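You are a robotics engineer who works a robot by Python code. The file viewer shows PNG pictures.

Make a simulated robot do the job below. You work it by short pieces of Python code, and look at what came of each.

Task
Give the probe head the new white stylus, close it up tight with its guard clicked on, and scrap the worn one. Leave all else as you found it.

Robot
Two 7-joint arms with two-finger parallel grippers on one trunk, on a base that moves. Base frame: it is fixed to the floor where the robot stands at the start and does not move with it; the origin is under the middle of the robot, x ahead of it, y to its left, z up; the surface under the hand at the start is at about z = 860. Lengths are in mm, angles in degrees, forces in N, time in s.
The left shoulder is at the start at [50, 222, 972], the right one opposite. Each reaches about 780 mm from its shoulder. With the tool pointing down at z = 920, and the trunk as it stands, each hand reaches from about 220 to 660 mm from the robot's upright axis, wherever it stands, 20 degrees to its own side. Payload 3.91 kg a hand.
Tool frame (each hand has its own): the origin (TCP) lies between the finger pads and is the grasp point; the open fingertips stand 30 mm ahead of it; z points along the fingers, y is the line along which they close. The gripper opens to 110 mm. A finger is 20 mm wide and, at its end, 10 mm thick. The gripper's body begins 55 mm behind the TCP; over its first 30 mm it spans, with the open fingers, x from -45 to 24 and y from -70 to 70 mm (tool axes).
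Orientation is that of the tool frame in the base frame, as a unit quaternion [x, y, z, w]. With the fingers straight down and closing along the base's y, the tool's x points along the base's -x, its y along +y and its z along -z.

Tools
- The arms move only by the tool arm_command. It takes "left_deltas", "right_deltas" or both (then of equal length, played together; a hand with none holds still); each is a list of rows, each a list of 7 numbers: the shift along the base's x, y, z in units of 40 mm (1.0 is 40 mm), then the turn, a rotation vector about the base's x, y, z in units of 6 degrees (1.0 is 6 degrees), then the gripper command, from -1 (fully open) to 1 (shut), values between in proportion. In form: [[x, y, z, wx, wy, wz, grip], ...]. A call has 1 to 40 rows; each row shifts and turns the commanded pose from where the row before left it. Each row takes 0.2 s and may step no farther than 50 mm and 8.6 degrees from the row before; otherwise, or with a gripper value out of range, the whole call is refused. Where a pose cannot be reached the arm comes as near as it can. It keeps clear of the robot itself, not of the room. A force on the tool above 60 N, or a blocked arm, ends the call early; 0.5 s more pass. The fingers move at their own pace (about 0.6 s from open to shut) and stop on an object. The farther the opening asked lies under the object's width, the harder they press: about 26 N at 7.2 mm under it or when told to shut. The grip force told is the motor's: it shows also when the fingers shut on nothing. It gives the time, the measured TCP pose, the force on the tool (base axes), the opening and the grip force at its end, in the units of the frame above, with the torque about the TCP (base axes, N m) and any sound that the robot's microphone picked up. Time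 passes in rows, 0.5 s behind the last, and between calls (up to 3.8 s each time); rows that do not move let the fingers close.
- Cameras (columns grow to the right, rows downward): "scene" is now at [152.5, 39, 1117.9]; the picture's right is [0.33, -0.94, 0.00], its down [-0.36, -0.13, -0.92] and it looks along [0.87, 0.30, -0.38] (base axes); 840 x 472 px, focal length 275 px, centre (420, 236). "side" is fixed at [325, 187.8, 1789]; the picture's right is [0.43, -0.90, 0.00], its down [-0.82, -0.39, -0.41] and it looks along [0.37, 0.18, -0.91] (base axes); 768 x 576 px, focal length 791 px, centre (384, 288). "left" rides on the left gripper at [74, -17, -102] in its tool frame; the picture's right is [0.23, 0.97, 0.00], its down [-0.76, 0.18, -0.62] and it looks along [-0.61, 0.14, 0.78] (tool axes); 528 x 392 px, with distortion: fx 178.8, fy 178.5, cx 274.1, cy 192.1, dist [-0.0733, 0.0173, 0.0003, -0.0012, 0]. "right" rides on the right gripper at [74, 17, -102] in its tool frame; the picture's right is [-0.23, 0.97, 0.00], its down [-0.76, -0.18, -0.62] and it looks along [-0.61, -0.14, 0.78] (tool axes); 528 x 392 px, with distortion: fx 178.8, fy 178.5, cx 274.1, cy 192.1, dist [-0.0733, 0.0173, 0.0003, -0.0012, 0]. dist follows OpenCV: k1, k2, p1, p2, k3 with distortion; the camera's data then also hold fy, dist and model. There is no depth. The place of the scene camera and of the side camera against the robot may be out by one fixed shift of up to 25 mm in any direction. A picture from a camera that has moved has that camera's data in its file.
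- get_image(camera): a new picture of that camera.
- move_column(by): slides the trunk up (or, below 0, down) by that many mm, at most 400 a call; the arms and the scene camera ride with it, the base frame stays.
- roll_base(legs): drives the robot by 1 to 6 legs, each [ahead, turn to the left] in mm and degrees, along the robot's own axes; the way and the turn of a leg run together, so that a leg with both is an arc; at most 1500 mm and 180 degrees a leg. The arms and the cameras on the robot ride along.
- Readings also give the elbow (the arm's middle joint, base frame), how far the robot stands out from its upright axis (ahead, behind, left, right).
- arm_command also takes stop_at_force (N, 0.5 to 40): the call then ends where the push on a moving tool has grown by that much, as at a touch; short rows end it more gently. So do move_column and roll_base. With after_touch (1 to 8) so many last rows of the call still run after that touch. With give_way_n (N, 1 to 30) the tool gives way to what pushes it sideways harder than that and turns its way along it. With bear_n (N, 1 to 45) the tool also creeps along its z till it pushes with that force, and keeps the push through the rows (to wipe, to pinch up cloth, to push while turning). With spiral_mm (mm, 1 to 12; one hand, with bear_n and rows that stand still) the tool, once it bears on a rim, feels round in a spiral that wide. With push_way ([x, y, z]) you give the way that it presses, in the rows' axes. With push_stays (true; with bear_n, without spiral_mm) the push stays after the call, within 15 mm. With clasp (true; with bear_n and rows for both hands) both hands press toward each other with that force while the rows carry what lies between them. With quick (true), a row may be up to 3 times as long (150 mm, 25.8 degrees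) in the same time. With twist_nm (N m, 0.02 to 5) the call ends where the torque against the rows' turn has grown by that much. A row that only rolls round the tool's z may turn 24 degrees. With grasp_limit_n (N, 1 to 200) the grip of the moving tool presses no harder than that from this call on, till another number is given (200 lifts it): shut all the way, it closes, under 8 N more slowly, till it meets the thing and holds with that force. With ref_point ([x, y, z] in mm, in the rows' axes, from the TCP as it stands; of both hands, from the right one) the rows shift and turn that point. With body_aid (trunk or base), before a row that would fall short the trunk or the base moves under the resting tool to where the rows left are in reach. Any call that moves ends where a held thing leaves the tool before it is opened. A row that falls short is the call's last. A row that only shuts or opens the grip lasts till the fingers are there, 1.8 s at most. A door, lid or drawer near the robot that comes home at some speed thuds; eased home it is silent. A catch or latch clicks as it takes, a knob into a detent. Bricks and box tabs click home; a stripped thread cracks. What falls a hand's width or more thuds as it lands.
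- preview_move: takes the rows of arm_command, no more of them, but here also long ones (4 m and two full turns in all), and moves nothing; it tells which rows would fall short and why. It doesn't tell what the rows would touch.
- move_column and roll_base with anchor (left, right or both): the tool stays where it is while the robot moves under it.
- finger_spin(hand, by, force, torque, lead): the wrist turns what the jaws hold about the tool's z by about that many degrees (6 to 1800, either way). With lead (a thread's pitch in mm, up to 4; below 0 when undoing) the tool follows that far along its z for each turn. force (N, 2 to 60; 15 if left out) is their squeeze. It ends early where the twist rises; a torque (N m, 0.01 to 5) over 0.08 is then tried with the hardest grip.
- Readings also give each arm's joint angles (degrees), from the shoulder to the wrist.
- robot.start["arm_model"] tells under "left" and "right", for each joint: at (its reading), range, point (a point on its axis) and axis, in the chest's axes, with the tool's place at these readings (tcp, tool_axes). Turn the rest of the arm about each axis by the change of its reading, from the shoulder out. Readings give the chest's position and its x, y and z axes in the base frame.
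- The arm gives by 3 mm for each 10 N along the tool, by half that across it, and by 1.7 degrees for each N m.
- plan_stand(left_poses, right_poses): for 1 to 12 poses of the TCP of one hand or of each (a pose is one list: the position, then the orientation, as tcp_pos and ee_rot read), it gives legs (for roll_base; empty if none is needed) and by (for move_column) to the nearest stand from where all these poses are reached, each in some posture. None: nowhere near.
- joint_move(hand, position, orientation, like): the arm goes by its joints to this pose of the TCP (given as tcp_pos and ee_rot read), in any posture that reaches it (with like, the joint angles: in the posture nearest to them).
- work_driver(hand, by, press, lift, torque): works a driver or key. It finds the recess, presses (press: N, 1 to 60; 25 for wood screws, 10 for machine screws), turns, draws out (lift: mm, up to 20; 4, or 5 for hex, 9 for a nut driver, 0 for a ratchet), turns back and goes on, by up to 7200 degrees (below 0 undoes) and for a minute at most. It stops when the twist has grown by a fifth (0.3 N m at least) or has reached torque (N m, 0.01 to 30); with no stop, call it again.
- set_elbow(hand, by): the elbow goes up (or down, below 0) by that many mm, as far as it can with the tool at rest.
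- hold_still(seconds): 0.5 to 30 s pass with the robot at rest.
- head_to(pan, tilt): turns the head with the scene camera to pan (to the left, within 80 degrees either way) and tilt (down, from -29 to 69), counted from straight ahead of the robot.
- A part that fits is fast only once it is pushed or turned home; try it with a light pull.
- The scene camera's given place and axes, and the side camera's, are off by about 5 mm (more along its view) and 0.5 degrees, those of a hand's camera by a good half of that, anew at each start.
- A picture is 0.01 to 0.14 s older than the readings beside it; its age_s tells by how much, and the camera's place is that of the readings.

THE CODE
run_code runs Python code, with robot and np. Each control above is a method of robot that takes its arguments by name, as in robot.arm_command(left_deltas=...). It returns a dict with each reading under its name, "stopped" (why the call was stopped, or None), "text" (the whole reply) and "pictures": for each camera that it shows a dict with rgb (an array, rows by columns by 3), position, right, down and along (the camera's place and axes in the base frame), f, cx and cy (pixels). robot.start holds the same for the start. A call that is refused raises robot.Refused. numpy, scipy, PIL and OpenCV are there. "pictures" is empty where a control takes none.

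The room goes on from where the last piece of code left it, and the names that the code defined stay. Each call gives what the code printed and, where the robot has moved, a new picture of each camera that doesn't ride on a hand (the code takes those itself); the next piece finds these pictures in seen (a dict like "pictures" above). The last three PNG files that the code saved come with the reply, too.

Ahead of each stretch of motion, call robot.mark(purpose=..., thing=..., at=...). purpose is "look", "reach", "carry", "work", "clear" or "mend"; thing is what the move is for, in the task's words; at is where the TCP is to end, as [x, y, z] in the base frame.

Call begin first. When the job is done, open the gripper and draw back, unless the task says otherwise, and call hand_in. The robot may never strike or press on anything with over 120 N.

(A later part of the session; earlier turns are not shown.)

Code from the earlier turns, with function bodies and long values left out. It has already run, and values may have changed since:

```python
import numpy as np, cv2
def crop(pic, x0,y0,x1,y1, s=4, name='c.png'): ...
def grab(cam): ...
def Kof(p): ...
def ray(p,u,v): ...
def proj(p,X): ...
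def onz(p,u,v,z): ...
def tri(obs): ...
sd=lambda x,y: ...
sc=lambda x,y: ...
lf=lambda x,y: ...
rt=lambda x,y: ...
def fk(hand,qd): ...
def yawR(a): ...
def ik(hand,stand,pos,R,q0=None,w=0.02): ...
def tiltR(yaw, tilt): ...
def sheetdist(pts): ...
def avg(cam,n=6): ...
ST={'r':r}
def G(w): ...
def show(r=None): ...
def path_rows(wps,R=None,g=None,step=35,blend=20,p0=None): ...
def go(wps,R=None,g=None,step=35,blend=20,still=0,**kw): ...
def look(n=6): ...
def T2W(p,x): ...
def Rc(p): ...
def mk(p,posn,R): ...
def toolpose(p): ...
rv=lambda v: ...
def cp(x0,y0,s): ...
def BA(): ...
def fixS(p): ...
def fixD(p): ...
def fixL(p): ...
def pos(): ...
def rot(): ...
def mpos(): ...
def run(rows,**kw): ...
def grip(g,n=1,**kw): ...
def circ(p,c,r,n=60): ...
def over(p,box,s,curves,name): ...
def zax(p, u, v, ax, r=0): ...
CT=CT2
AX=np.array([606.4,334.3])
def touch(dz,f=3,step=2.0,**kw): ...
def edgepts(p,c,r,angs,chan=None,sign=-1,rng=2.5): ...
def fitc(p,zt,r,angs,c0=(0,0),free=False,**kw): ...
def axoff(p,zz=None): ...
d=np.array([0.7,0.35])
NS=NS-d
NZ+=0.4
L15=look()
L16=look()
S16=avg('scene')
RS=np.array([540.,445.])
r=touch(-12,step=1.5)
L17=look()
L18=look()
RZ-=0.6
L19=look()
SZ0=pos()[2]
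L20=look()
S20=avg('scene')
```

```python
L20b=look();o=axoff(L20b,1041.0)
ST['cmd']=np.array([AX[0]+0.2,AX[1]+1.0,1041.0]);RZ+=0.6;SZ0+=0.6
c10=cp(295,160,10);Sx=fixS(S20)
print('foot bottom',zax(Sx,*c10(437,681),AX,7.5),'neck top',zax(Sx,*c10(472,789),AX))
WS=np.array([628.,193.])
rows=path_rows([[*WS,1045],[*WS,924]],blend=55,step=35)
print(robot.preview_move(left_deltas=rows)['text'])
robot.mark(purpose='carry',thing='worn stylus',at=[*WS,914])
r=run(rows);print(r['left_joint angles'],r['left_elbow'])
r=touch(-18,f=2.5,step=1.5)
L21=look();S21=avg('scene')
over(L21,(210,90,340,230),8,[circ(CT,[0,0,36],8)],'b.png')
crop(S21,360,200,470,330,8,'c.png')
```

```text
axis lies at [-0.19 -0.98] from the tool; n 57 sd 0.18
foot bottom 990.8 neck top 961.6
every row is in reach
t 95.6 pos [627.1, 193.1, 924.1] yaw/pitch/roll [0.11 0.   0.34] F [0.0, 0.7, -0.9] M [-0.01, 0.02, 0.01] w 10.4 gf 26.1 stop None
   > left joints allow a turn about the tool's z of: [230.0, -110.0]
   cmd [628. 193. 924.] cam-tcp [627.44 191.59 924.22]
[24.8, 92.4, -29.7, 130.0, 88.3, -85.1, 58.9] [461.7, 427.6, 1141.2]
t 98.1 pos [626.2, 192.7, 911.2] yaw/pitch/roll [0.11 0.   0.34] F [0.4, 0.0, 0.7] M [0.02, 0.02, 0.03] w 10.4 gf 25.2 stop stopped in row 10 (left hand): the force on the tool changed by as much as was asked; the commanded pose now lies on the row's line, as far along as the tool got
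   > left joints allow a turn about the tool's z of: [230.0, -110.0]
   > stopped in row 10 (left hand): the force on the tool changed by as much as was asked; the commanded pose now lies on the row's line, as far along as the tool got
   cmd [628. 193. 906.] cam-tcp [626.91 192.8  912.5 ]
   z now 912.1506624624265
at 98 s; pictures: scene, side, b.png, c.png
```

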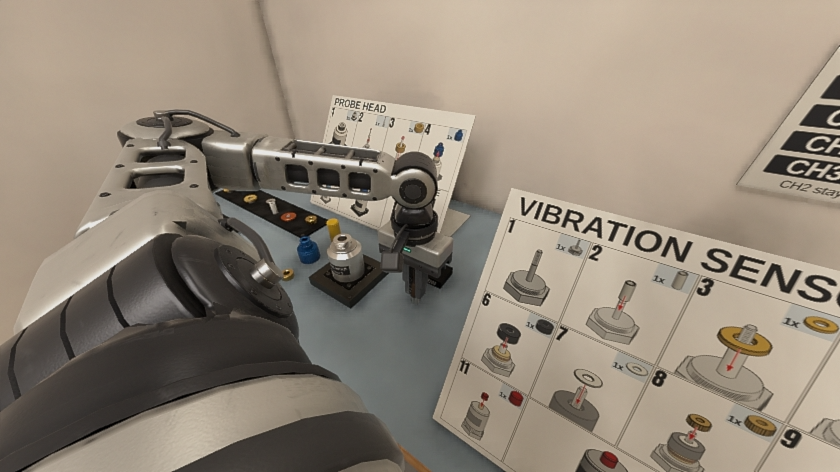

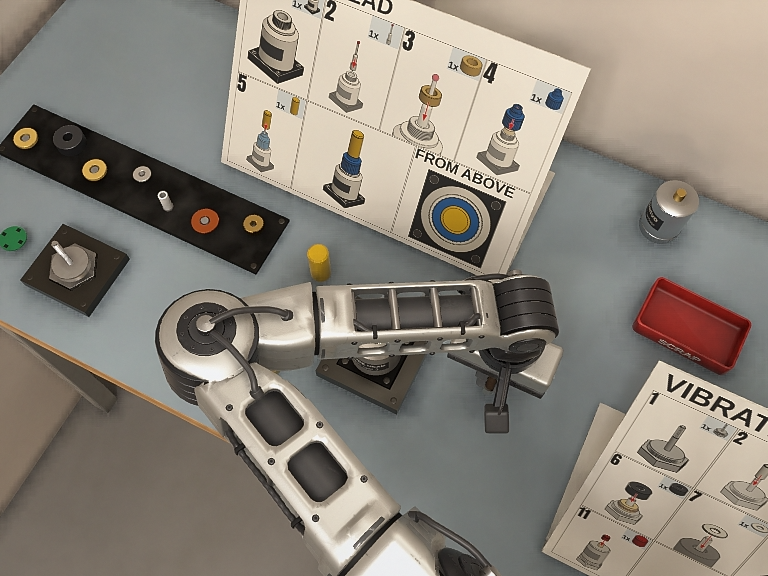

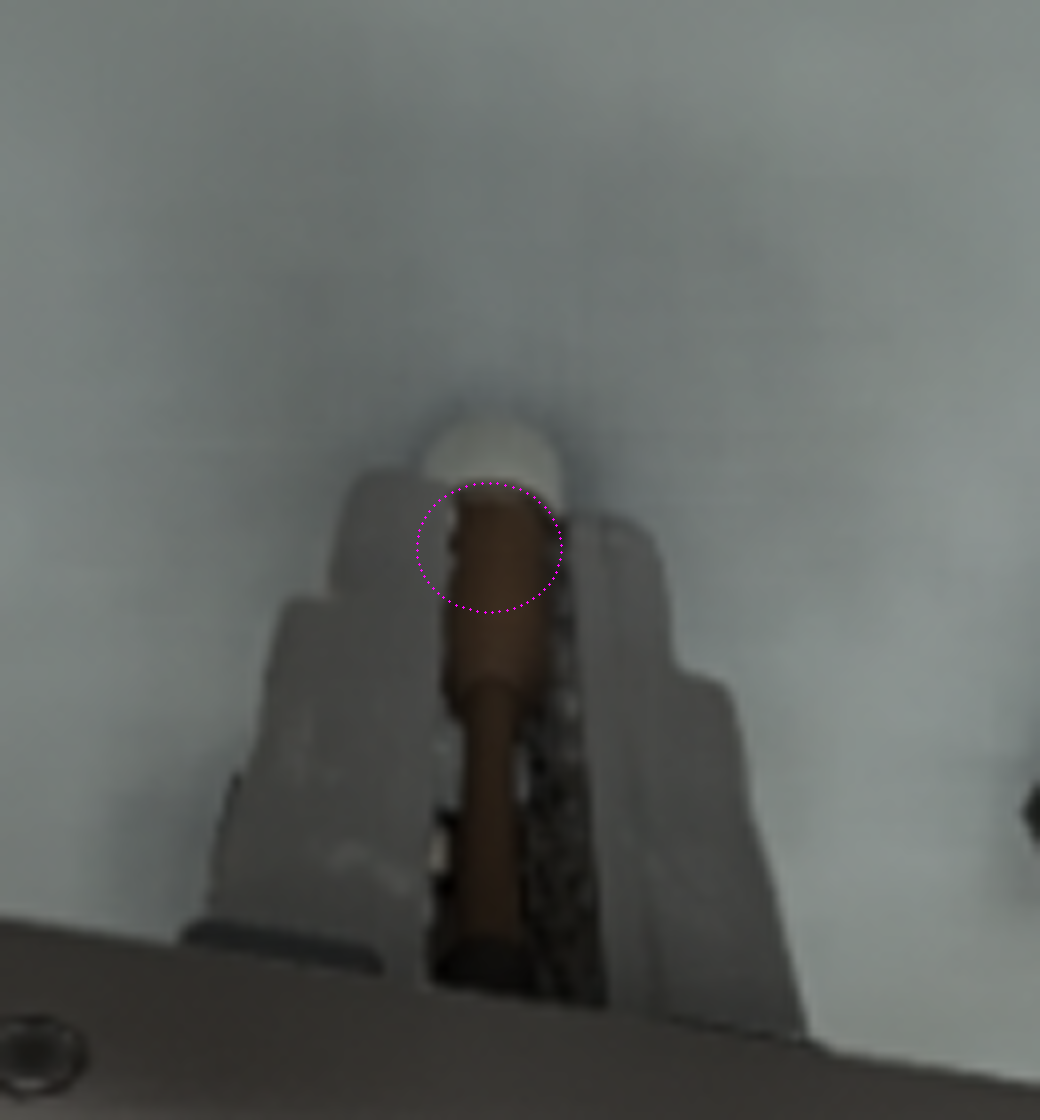

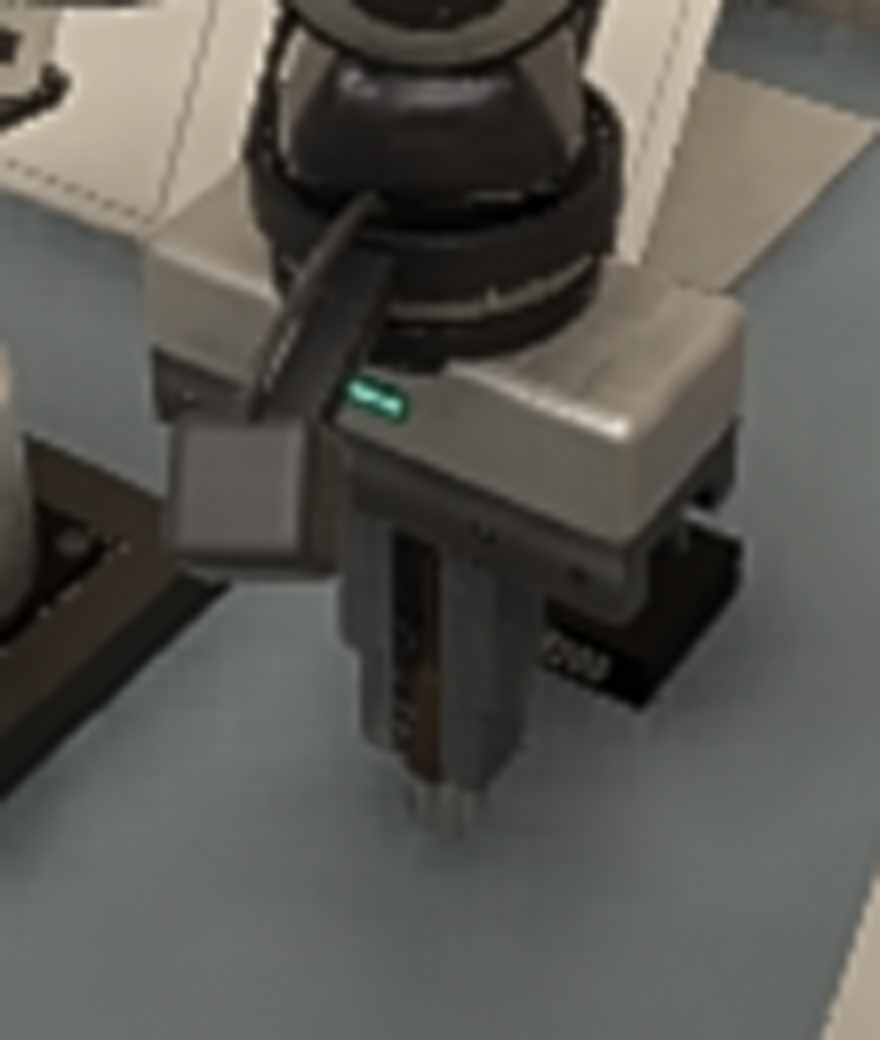

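```python
WZ=pos()[2];NEW=np.array([703.2,193.0])
robot.mark(purpose='clear',thing='worn stylus',at=[*WS,WZ])
grip(G(36))
L22=look()
robot.mark(purpose='reach',thing='new white stylus',at=[*NEW,916.5])
go([[*NEW,916.5]],step=22,still=1)
L23=look();S23=avg('scene')
cs=[circ(CT,[0,0,36],7.5),circ(CT,[0,0,9],5.5)]
over(L22,(210,110,340,230),7,cs,'a.png')
over(L23,(210,110,340,230),7,cs,'b.png')
crop(S23,380,200,490,330,8,'c.png')
```

```text
t 98.6 pos [626.2, 192.7, 911.2] yaw/pitch/roll [0.11 0.   0.34] F [0.6, -0.7, -0.6] M [-0.04, -0.01, -0.02] w 35.5 gf 0.0 stop None
   > left_mean force: [-0.01, -0.19, 0.27]
   > right_mean force: [0.02, -0.07, 0.01]
   > left joints allow a turn about the tool's z of: [230.0, -110.0]
   cmd [628.   193.   912.15] cam-tcp [626.9  192.8  912.39]
t 100.1 pos [701.4, 194.1, 916.2] yaw/pitch/roll [0.11 0.   0.34] F [0.2, 0.8, -0.2] M [0.04, -0.02, -0.01] w 35.5 gf 0.1 stop None
   > left joints allow a turn about the tool's z of: [220.0, -120.0]
   cmd [703.2 193.  916.5] cam-tcp [702.29 193.17 916.03]
at 100 s; pictures: scene, side, a.png, b.png, c.png
```

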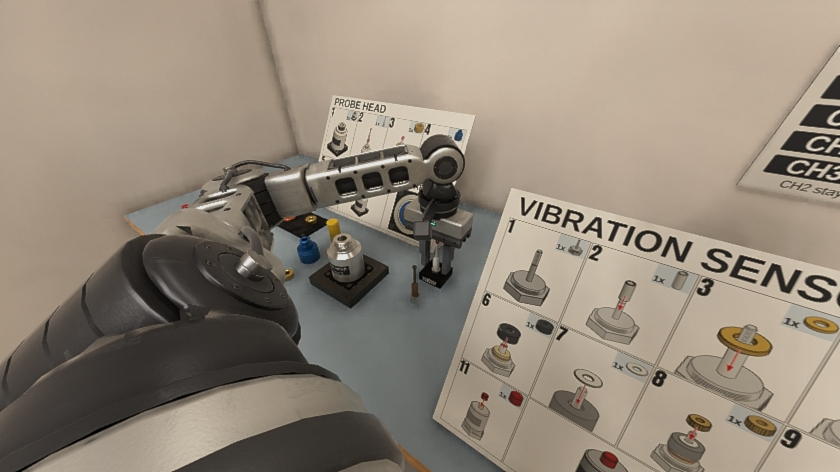

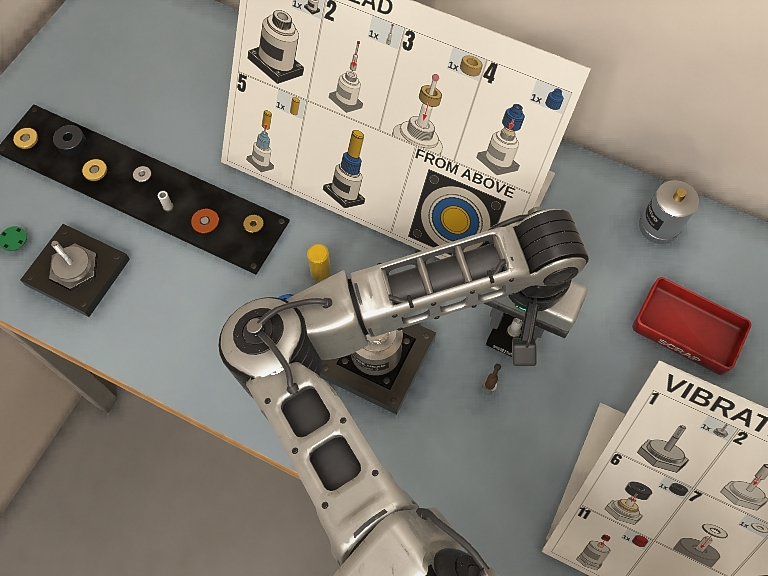

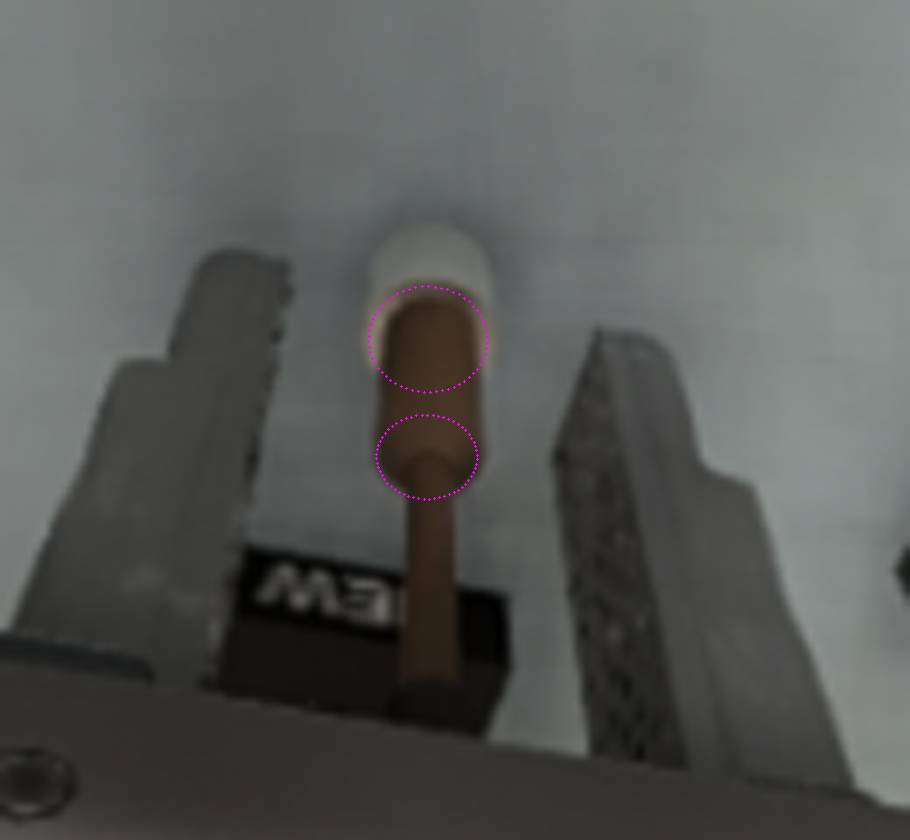

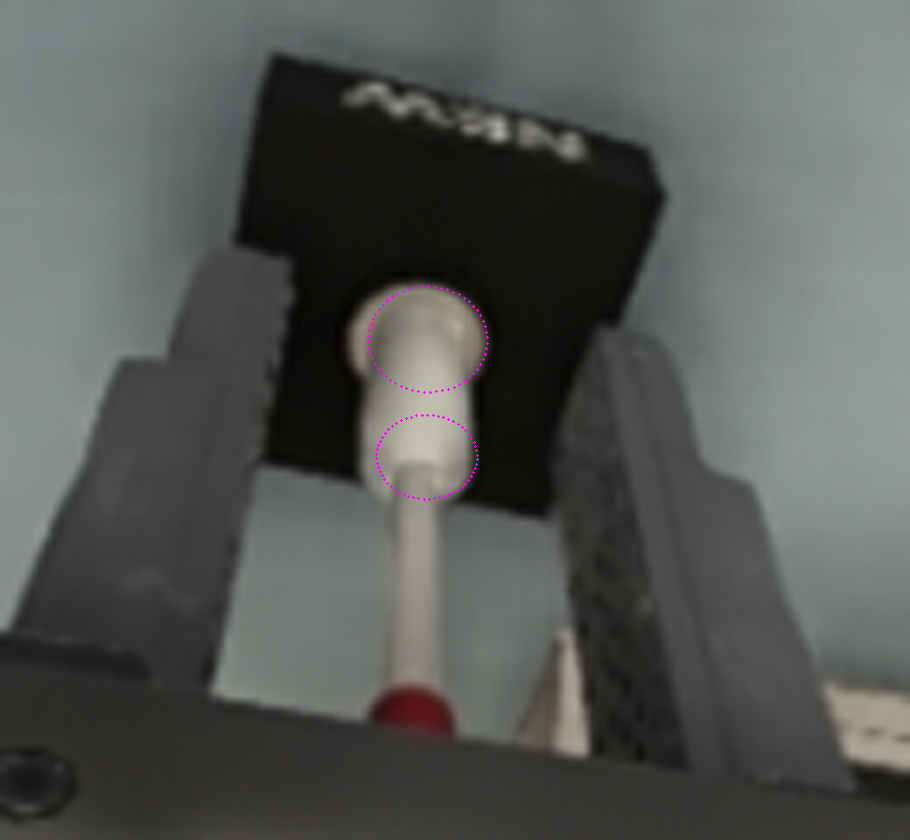

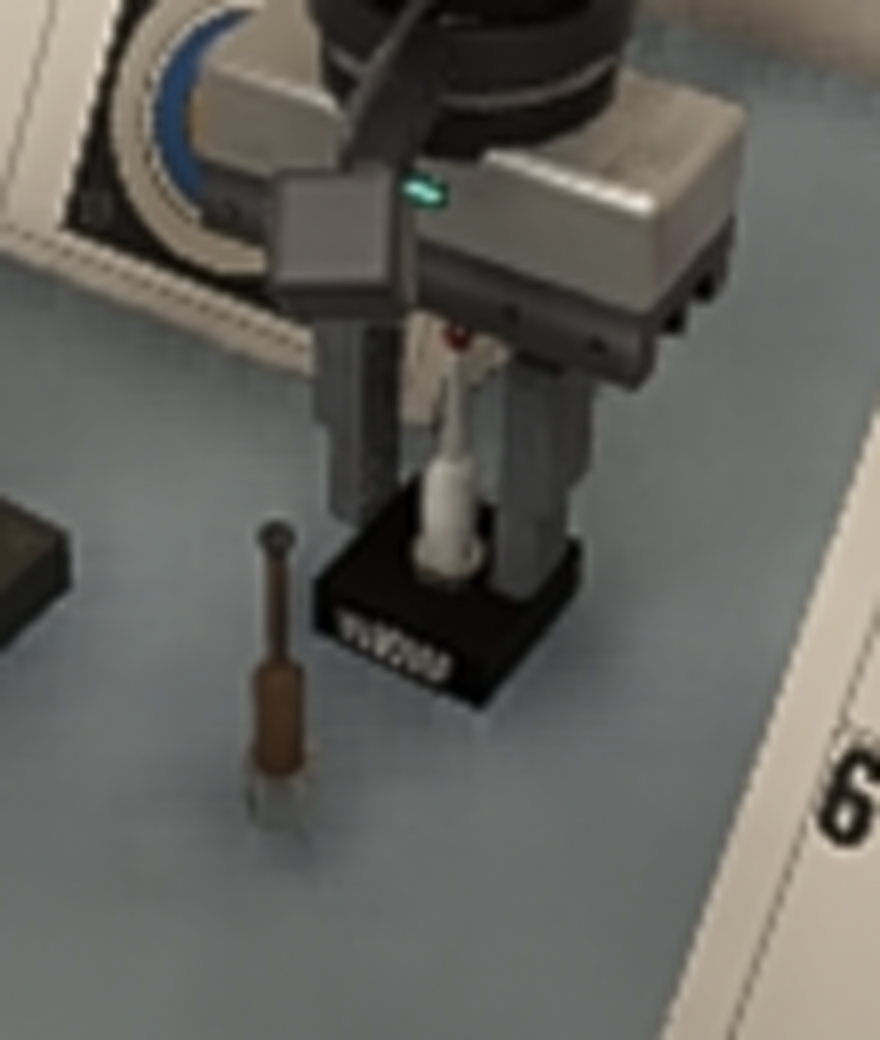

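```python
print(ST['r']['left_elbow'],ST['r']['left_joint angles'])
run([[0.6/40,-1.5/40,0,0,0,0,G(24)],[0,0,0,0,0,0,1.0]])
L24=look();NEWp=pos()
assert 9<ST['r']['left_width']<12.5
robot.mark(purpose='carry',thing='new white stylus',at=[*AX,996])
rows=[[0,0,4/40,0,0,0,1.0],[0,0,8/40,0,0,0,1.0]]+path_rows([[*NEWp[:2],1040],[*AX,1040],[*AX,1022]],blend=60,step=32,p0=pos()+[0,0,12])
run(rows+[[0,0,0,0,0,0,1.0]])
L25=look();S25=avg('scene');axoff(L25)
z=pos()[2]
over(L24,(210,110,340,230),6,cs,'a.png')
over(L25,(210,90,340,230),8,cs+[circ(CT,[0,0,51],7.5),circ(CT,[0,0,z-960],9)],'b.png')
crop(S25,295,160,385,280,10,'c.png')
```

```text
[498.9, 397.3, 1065.2] [32.8, 74.3, -29.3, 112.4, 79.3, -99.3, 49.6]
t 100.8 pos [703.6, 192.0, 916.9] yaw/pitch/roll [0.11 0.   0.34] F [0.1, 0.3, -0.3] M [0.04, -0.04, -0.04] w 10.9 gf 25.6 stop None
   > left joints allow a turn about the tool's z of: [220.0, -120.0]
   cmd [703.8 191.5 916.5] cam-tcp [703.55 191.16 916.31]
t 103.8 pos [603.9, 336.1, 1021.4] yaw/pitch/roll [0.   0.   0.23] F [0.2, -0.5, -0.2] M [0.01, 0.0, 0.02] w 10.9 gf 25.7 stop None
   > left joints allow a turn about the tool's z of: [200.0, -170.0]
   cmd [ 606.4  334.3 1022. ] cam-tcp [ 605.42  335.07 1023.24]
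   axis lies at [ 0.86 -0.31] from the tool; n 57 sd 0.19
at 104 s; pictures: scene, side, a.png, b.png, c.png
```

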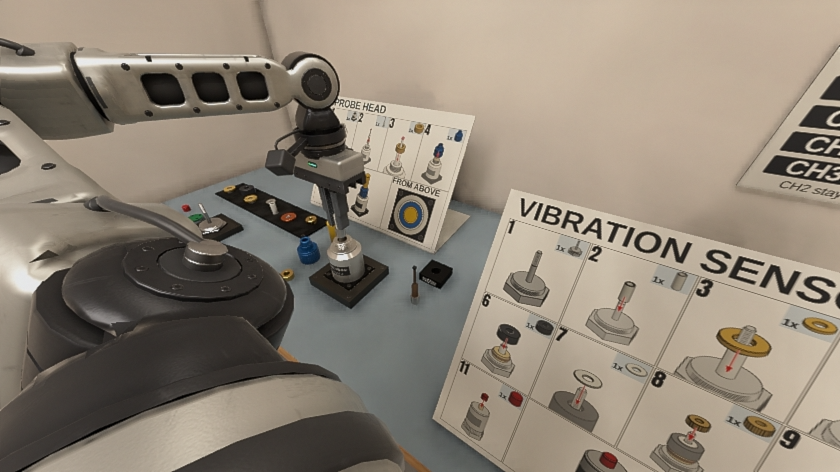

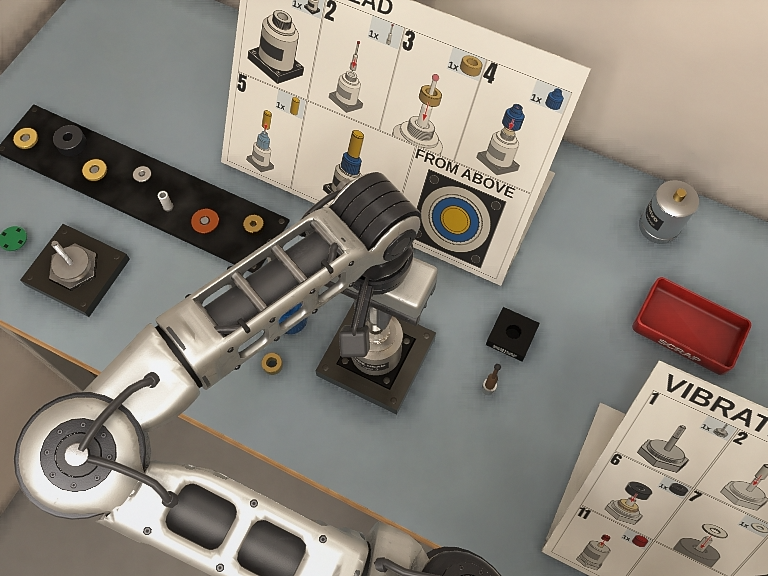

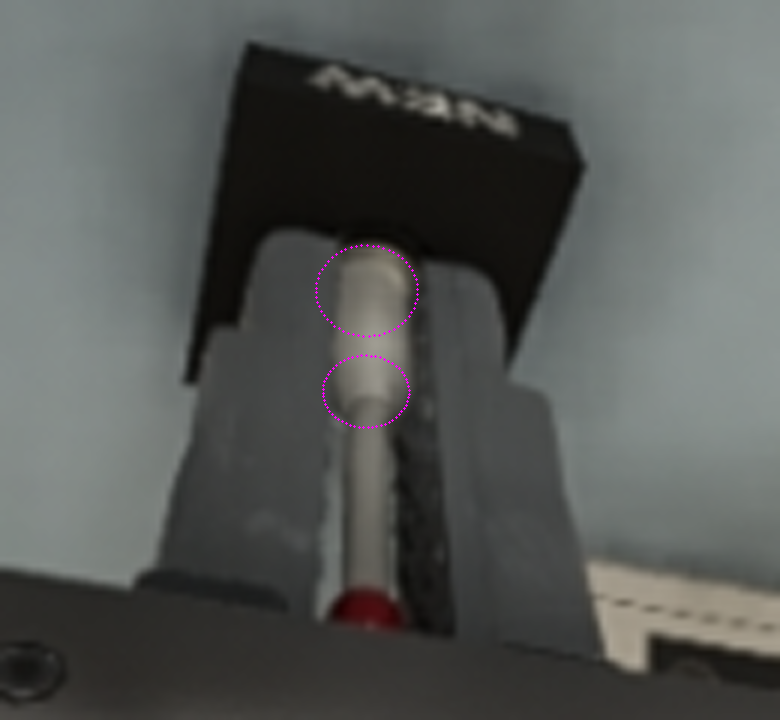

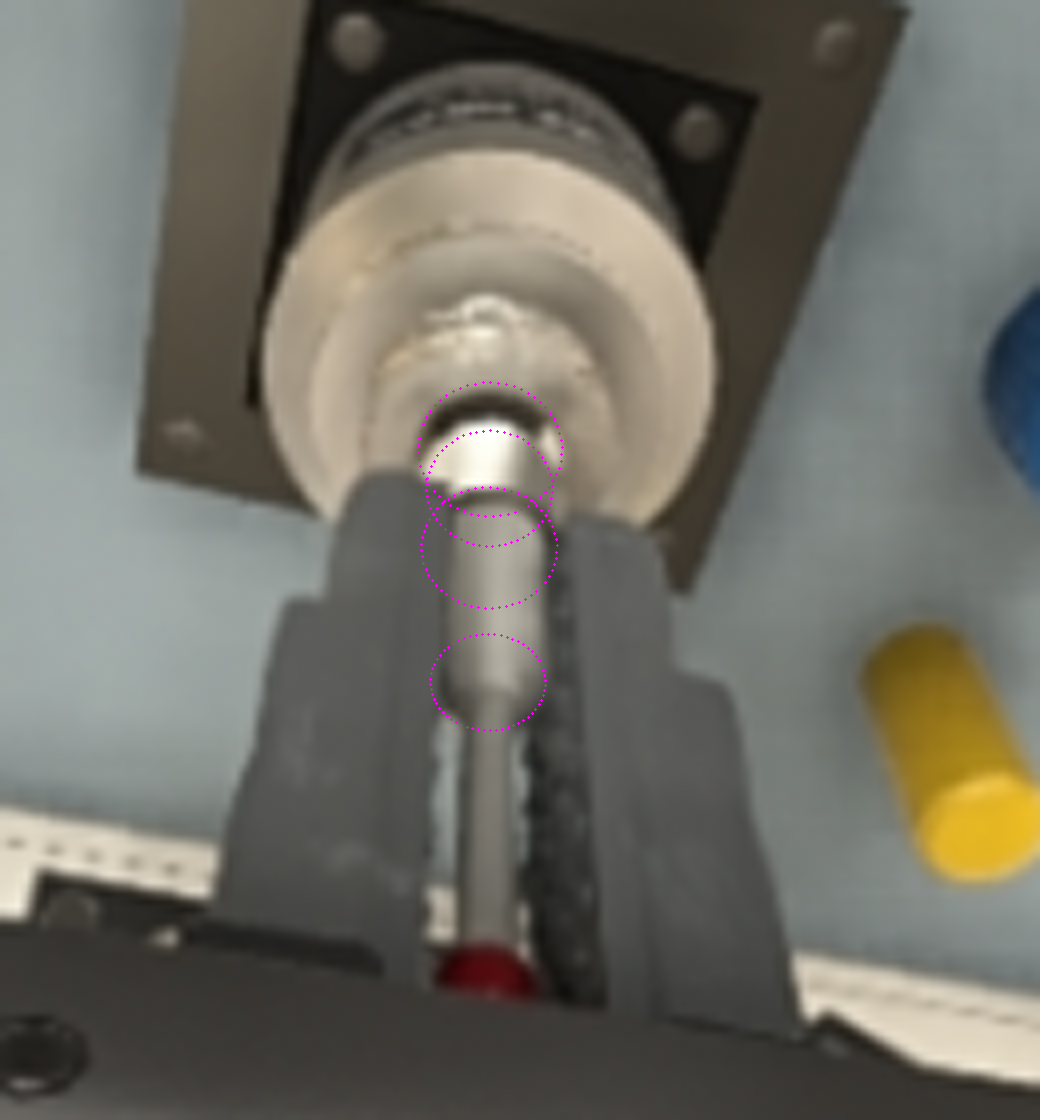

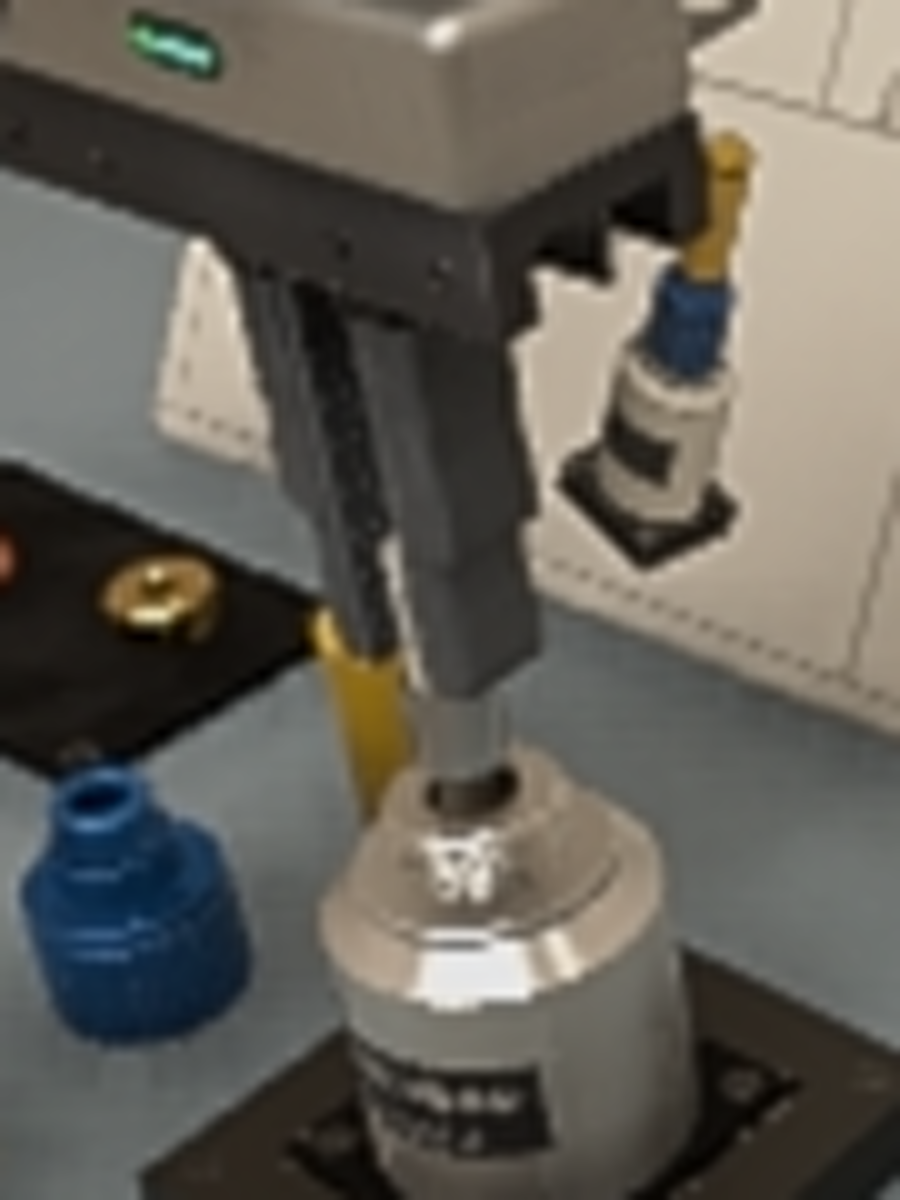

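```python
o=axoff(look(),1022.3)
d=np.array([o[0],o[1]-0.2]);ST['cmd'][:2]=AX-d
rows=[[d[0]/40,d[1]/40,-4/40,0,0,0,1.0]]+[[0,0,-3/40,0,0,0,1.0]]*6+[[0,0,-1.5/40,0,0,0,1.0]]*7
r=run(rows,stop_at_force=5)
ST['cmd'][2]=(r['left_tcp_pos'][2]+0.6+toolpose(grab('left'))[0][2])/2;print(pos())
L26=look();S26=avg('scene');axoff(L26)
over(L26,(210,100,340,230),7,[circ(CT,[0,0,36],8)],'a.png')
crop(S26,295,160,385,280,10,'c.png')
```

```text
axis lies at [ 0.92 -0.27] from the tool; n 57 sd 0.2
t 105.3 pos [606.0, 334.4, 1012.2] yaw/pitch/roll [0.   0.   0.46] F [-1.3, 1.0, 0.0] M [0.03, 0.06, 0.03] w 10.9 gf 25.6 stop stopped in row 5 (left hand): the force on the tool changed by as much as was asked; the commanded pose now lies on the row's line, as far along as the tool got
   > left joints allow a turn about the tool's z of: [200.0, -170.0]
   > stopped in row 5 (left hand): the force on the tool changed by as much as was asked; the commanded pose now lies on the row's line, as far along as the tool got
   cmd [606.4 334.3 989.5] cam-tcp [ 607.49  333.71 1012.49]
[ 606.4   334.3  1012.65]
   axis lies at [0.28 0.25] from the tool; n 57 sd 0.35
at 105 s; pictures: scene, side, a.png, c.png
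```

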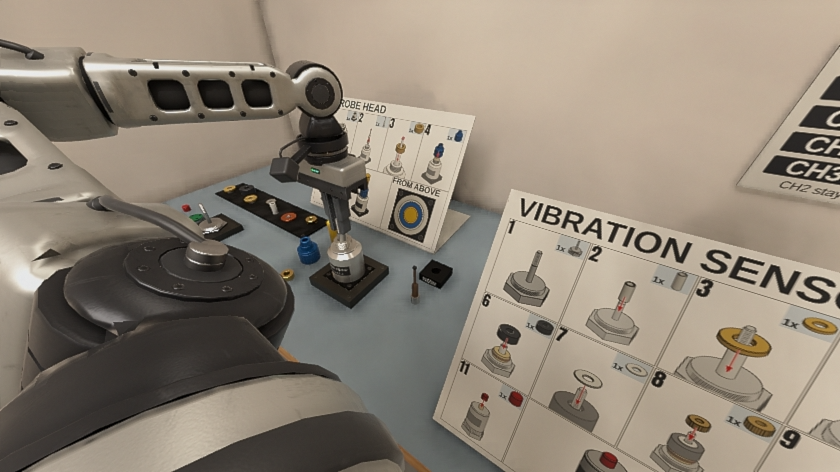

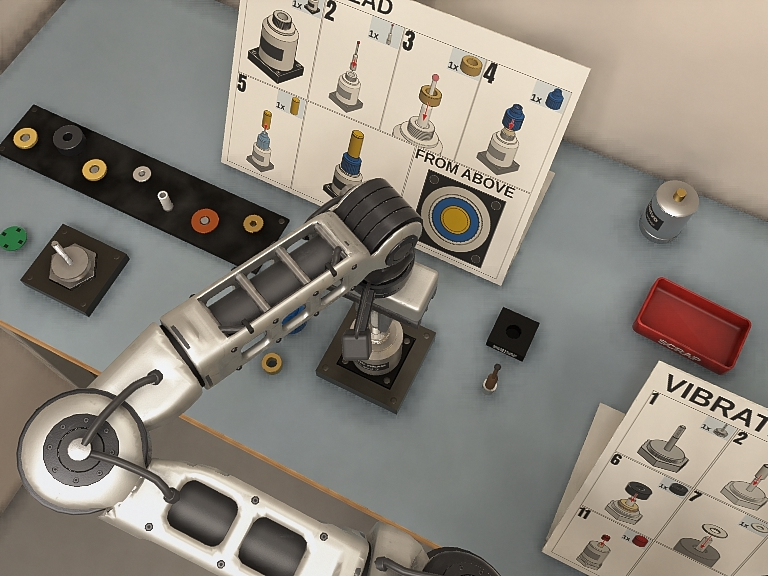

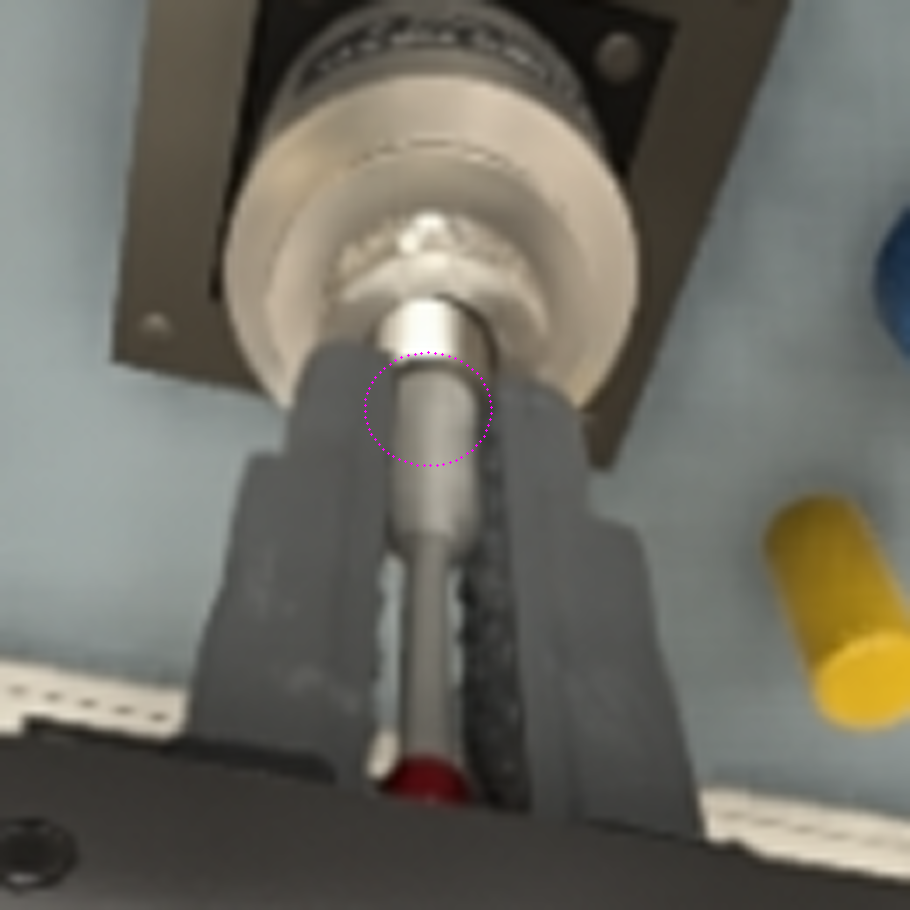

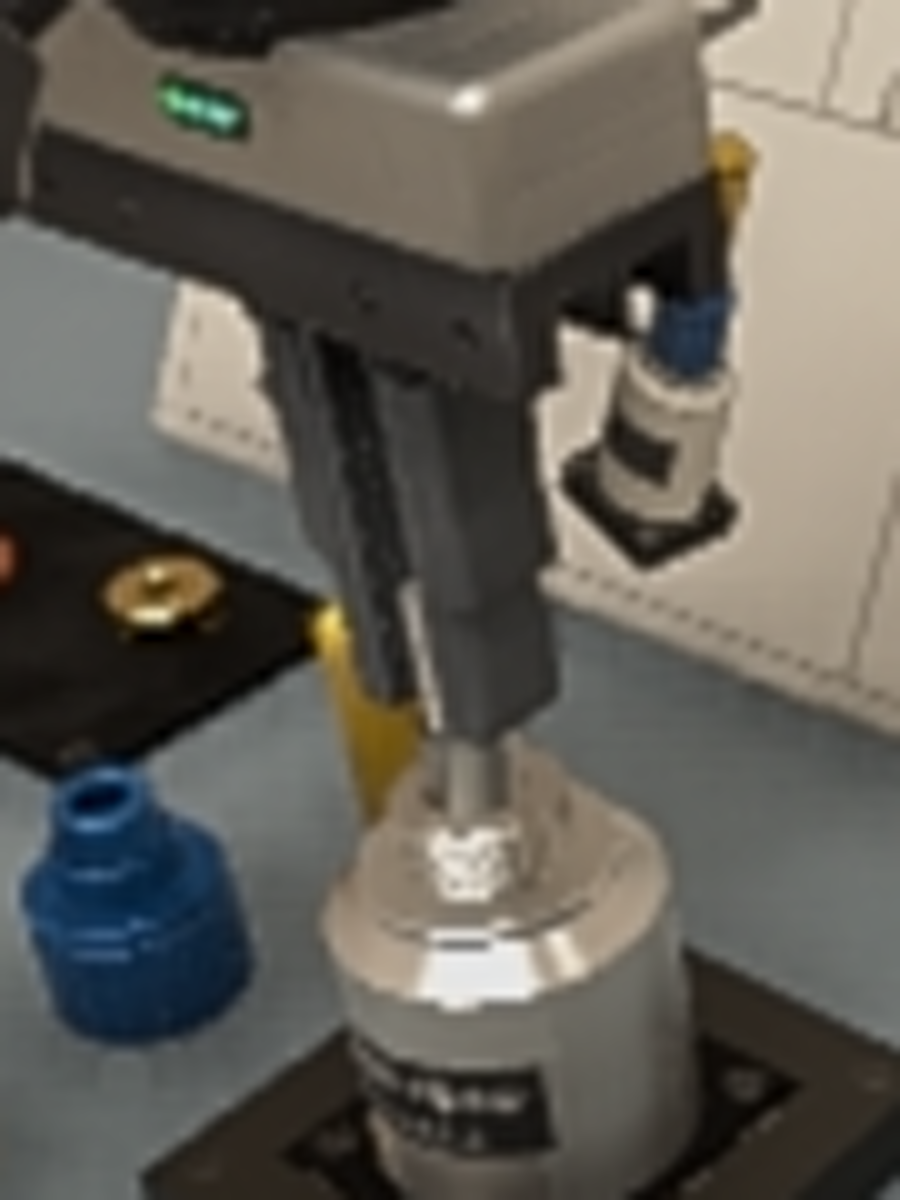

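```python
rows=[[-0.5/40,0.7/40,0,0,0,0,1.0]]+[[0,0,-2/40,0,0,0,1.0]]*11
r=run(rows,stop_at_force=7)
ST['cmd'][2]=(r['left_tcp_pos'][2]+0.6+toolpose(grab('left'))[0][2])/2;print(pos())
L26=look();S26=avg('scene');axoff(L26)
over(L26,(210,100,340,230),7,[circ(CT,[0,0,36],8)],'a.png')
crop(S26,295,160,385,280,10,'c.png')
```

```text
t 108.3 pos [604.3, 335.3, 996.0] yaw/pitch/roll [0.   0.   0.34] F [-0.2, 0.2, 0.2] M [0.03, 0.02, 0.01] w 10.9 gf 25.6 stop stopped in row 12 (left hand): the force on the tool changed by as much as was asked; the commanded pose now lies on the row's line, as far along as the tool got
   > left joints allow a turn about the tool's z of: [200.0, -150.0]
   > stopped in row 12 (left hand): the force on the tool changed by as much as was asked; the commanded pose now lies on the row's line, as far along as the tool got
   cmd [605.9  335.   990.65] cam-tcp [605.38 334.66 997.4 ]
[605.9 335.  997. ]
   axis lies at [0.18 0.09] from the tool; n 56 sd 0.23
at 108 s; pictures: scene, side, a.png, c.png
```

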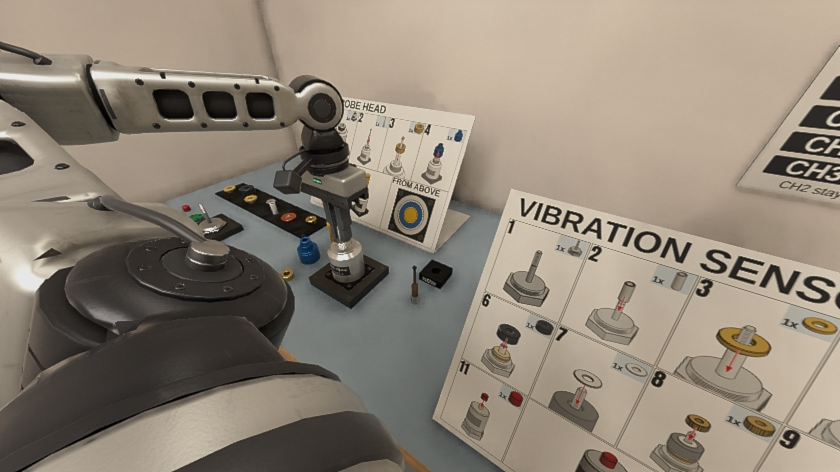

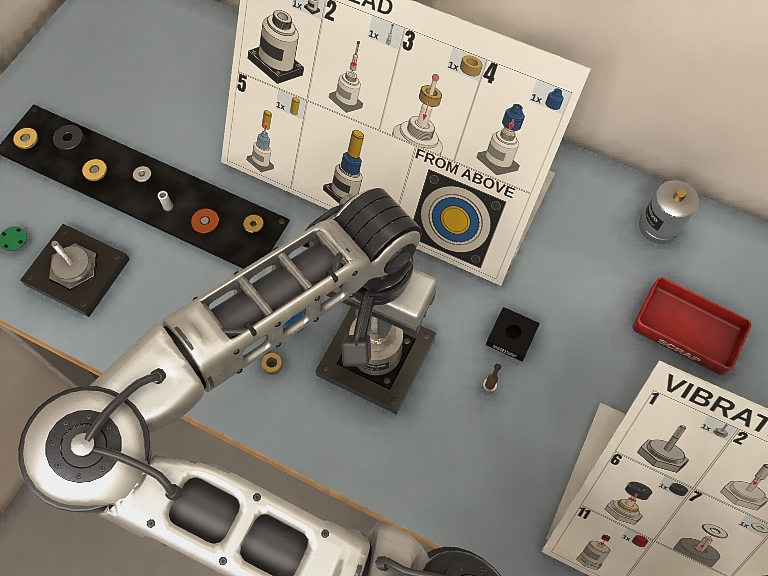

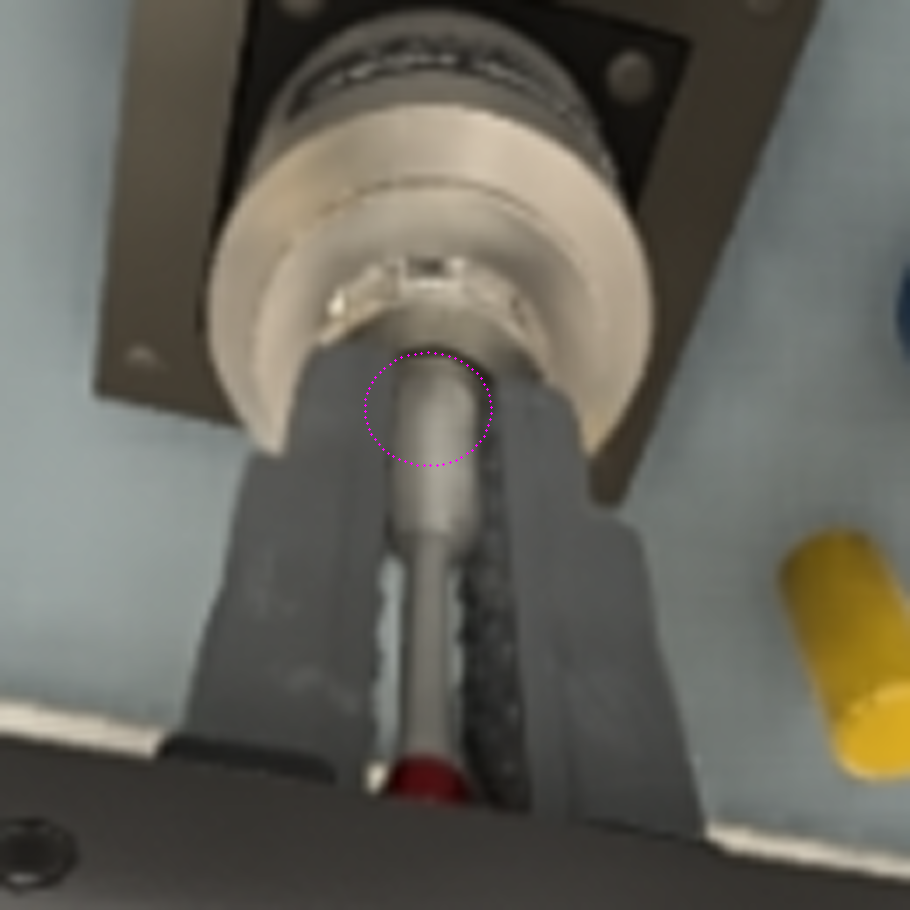

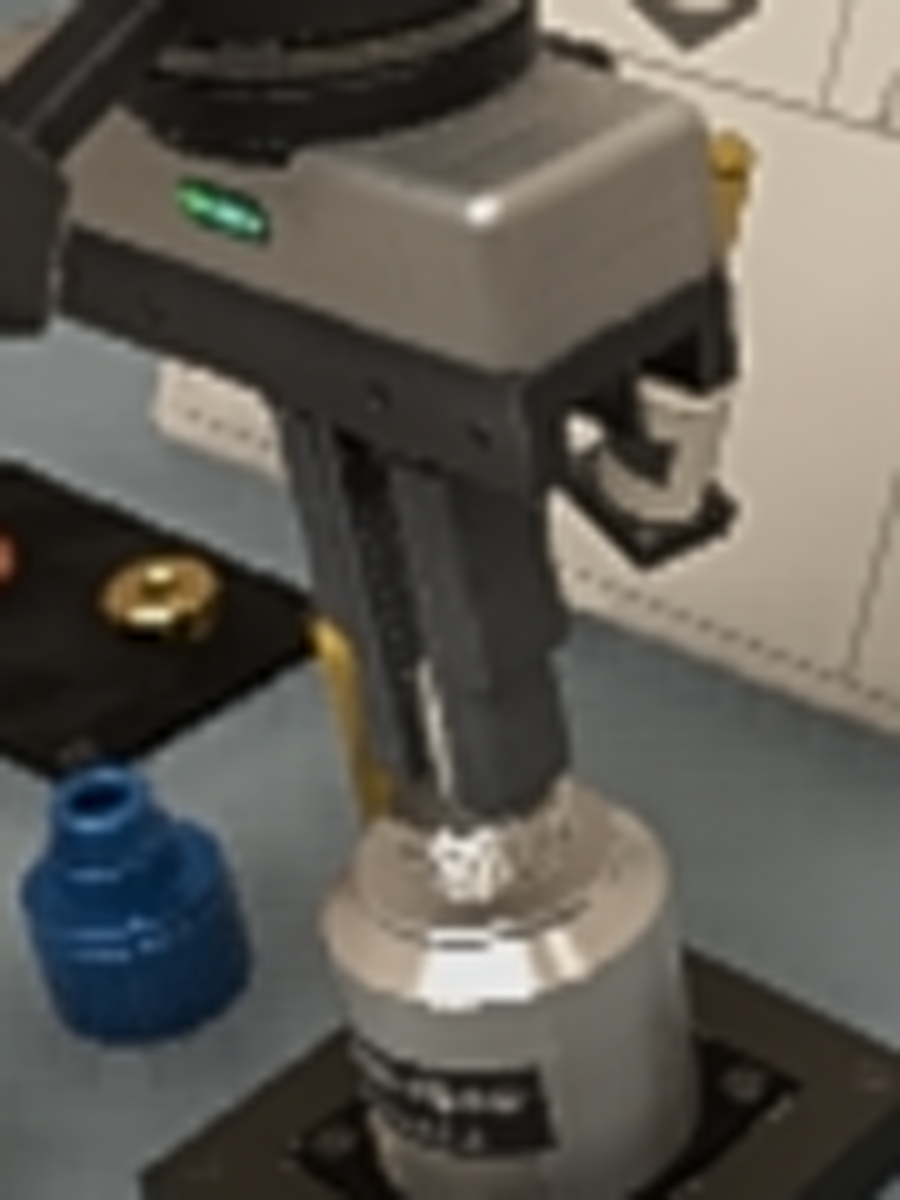

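```python
ST['cmd']=np.array([AX[0]-0.2,AX[1]-0.1,996.7])
robot.mark(purpose='clear',thing='new white stylus',at=[560,AX[1],1003])
grip(G(38))
L27=look()
robot.mark(purpose='reach',thing='brass ring',at=[*RS,RZ+0.8])
go([[555,AX[1],1004],[*RS,1000],[*RS,RZ+1.0]],blend=28,step=30,still=1)
L28=look();S28=avg('scene')
over(L27,(210,100,340,230),6,[],'a.png')
over(L28,(210,100,340,230),7,[circ(CT,[0,0,22],12)],'b.png')
crop(S28,295,160,385,280,8,'c.png')
RG=dict(angs=np.arange(60,301,4),chan=[1,0,-1])
print(fitc(L17,21,12.4,free=True,**RG),fitc(L28,22,12.4,free=True,**RG))
```

```text
t 108.8 pos [604.3, 335.4, 996.0] yaw/pitch/roll [0.   0.   0.34] F [0.4, -0.4, 0.2] M [0.02, -0.01, 0.01] w 37.4 gf 0.0 stop None
   > left_mean force: [0.26, -0.09, 0.02]
   > right_mean force: [0.01, 0.43, -0.08]
   > left joints allow a turn about the tool's z of: [200.0, -150.0]
   cmd [606.2 334.2 996.7] cam-tcp [605.37 334.67 997.39]
t 111.4 pos [538.6, 446.7, 891.4] yaw/pitch/roll [0.   0.   0.34] F [-0.1, -0.3, 0.2] M [0.05, -0.03, -0.01] w 37.4 gf 0.0 stop None
   > left joints allow a turn about the tool's z of: [170.0, -170.0]
   cmd [540.   445.   892.64] cam-tcp [540.35 443.87 891.36]
(array([-0.62,  0.1 ]), np.float64(12.3), 61, 0.07) (array([-1.48,  0.75]), np.float64(12.43), 61, 0.06)
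at 111 s; pictures: scene, side, a.png, b.png, c.png
```

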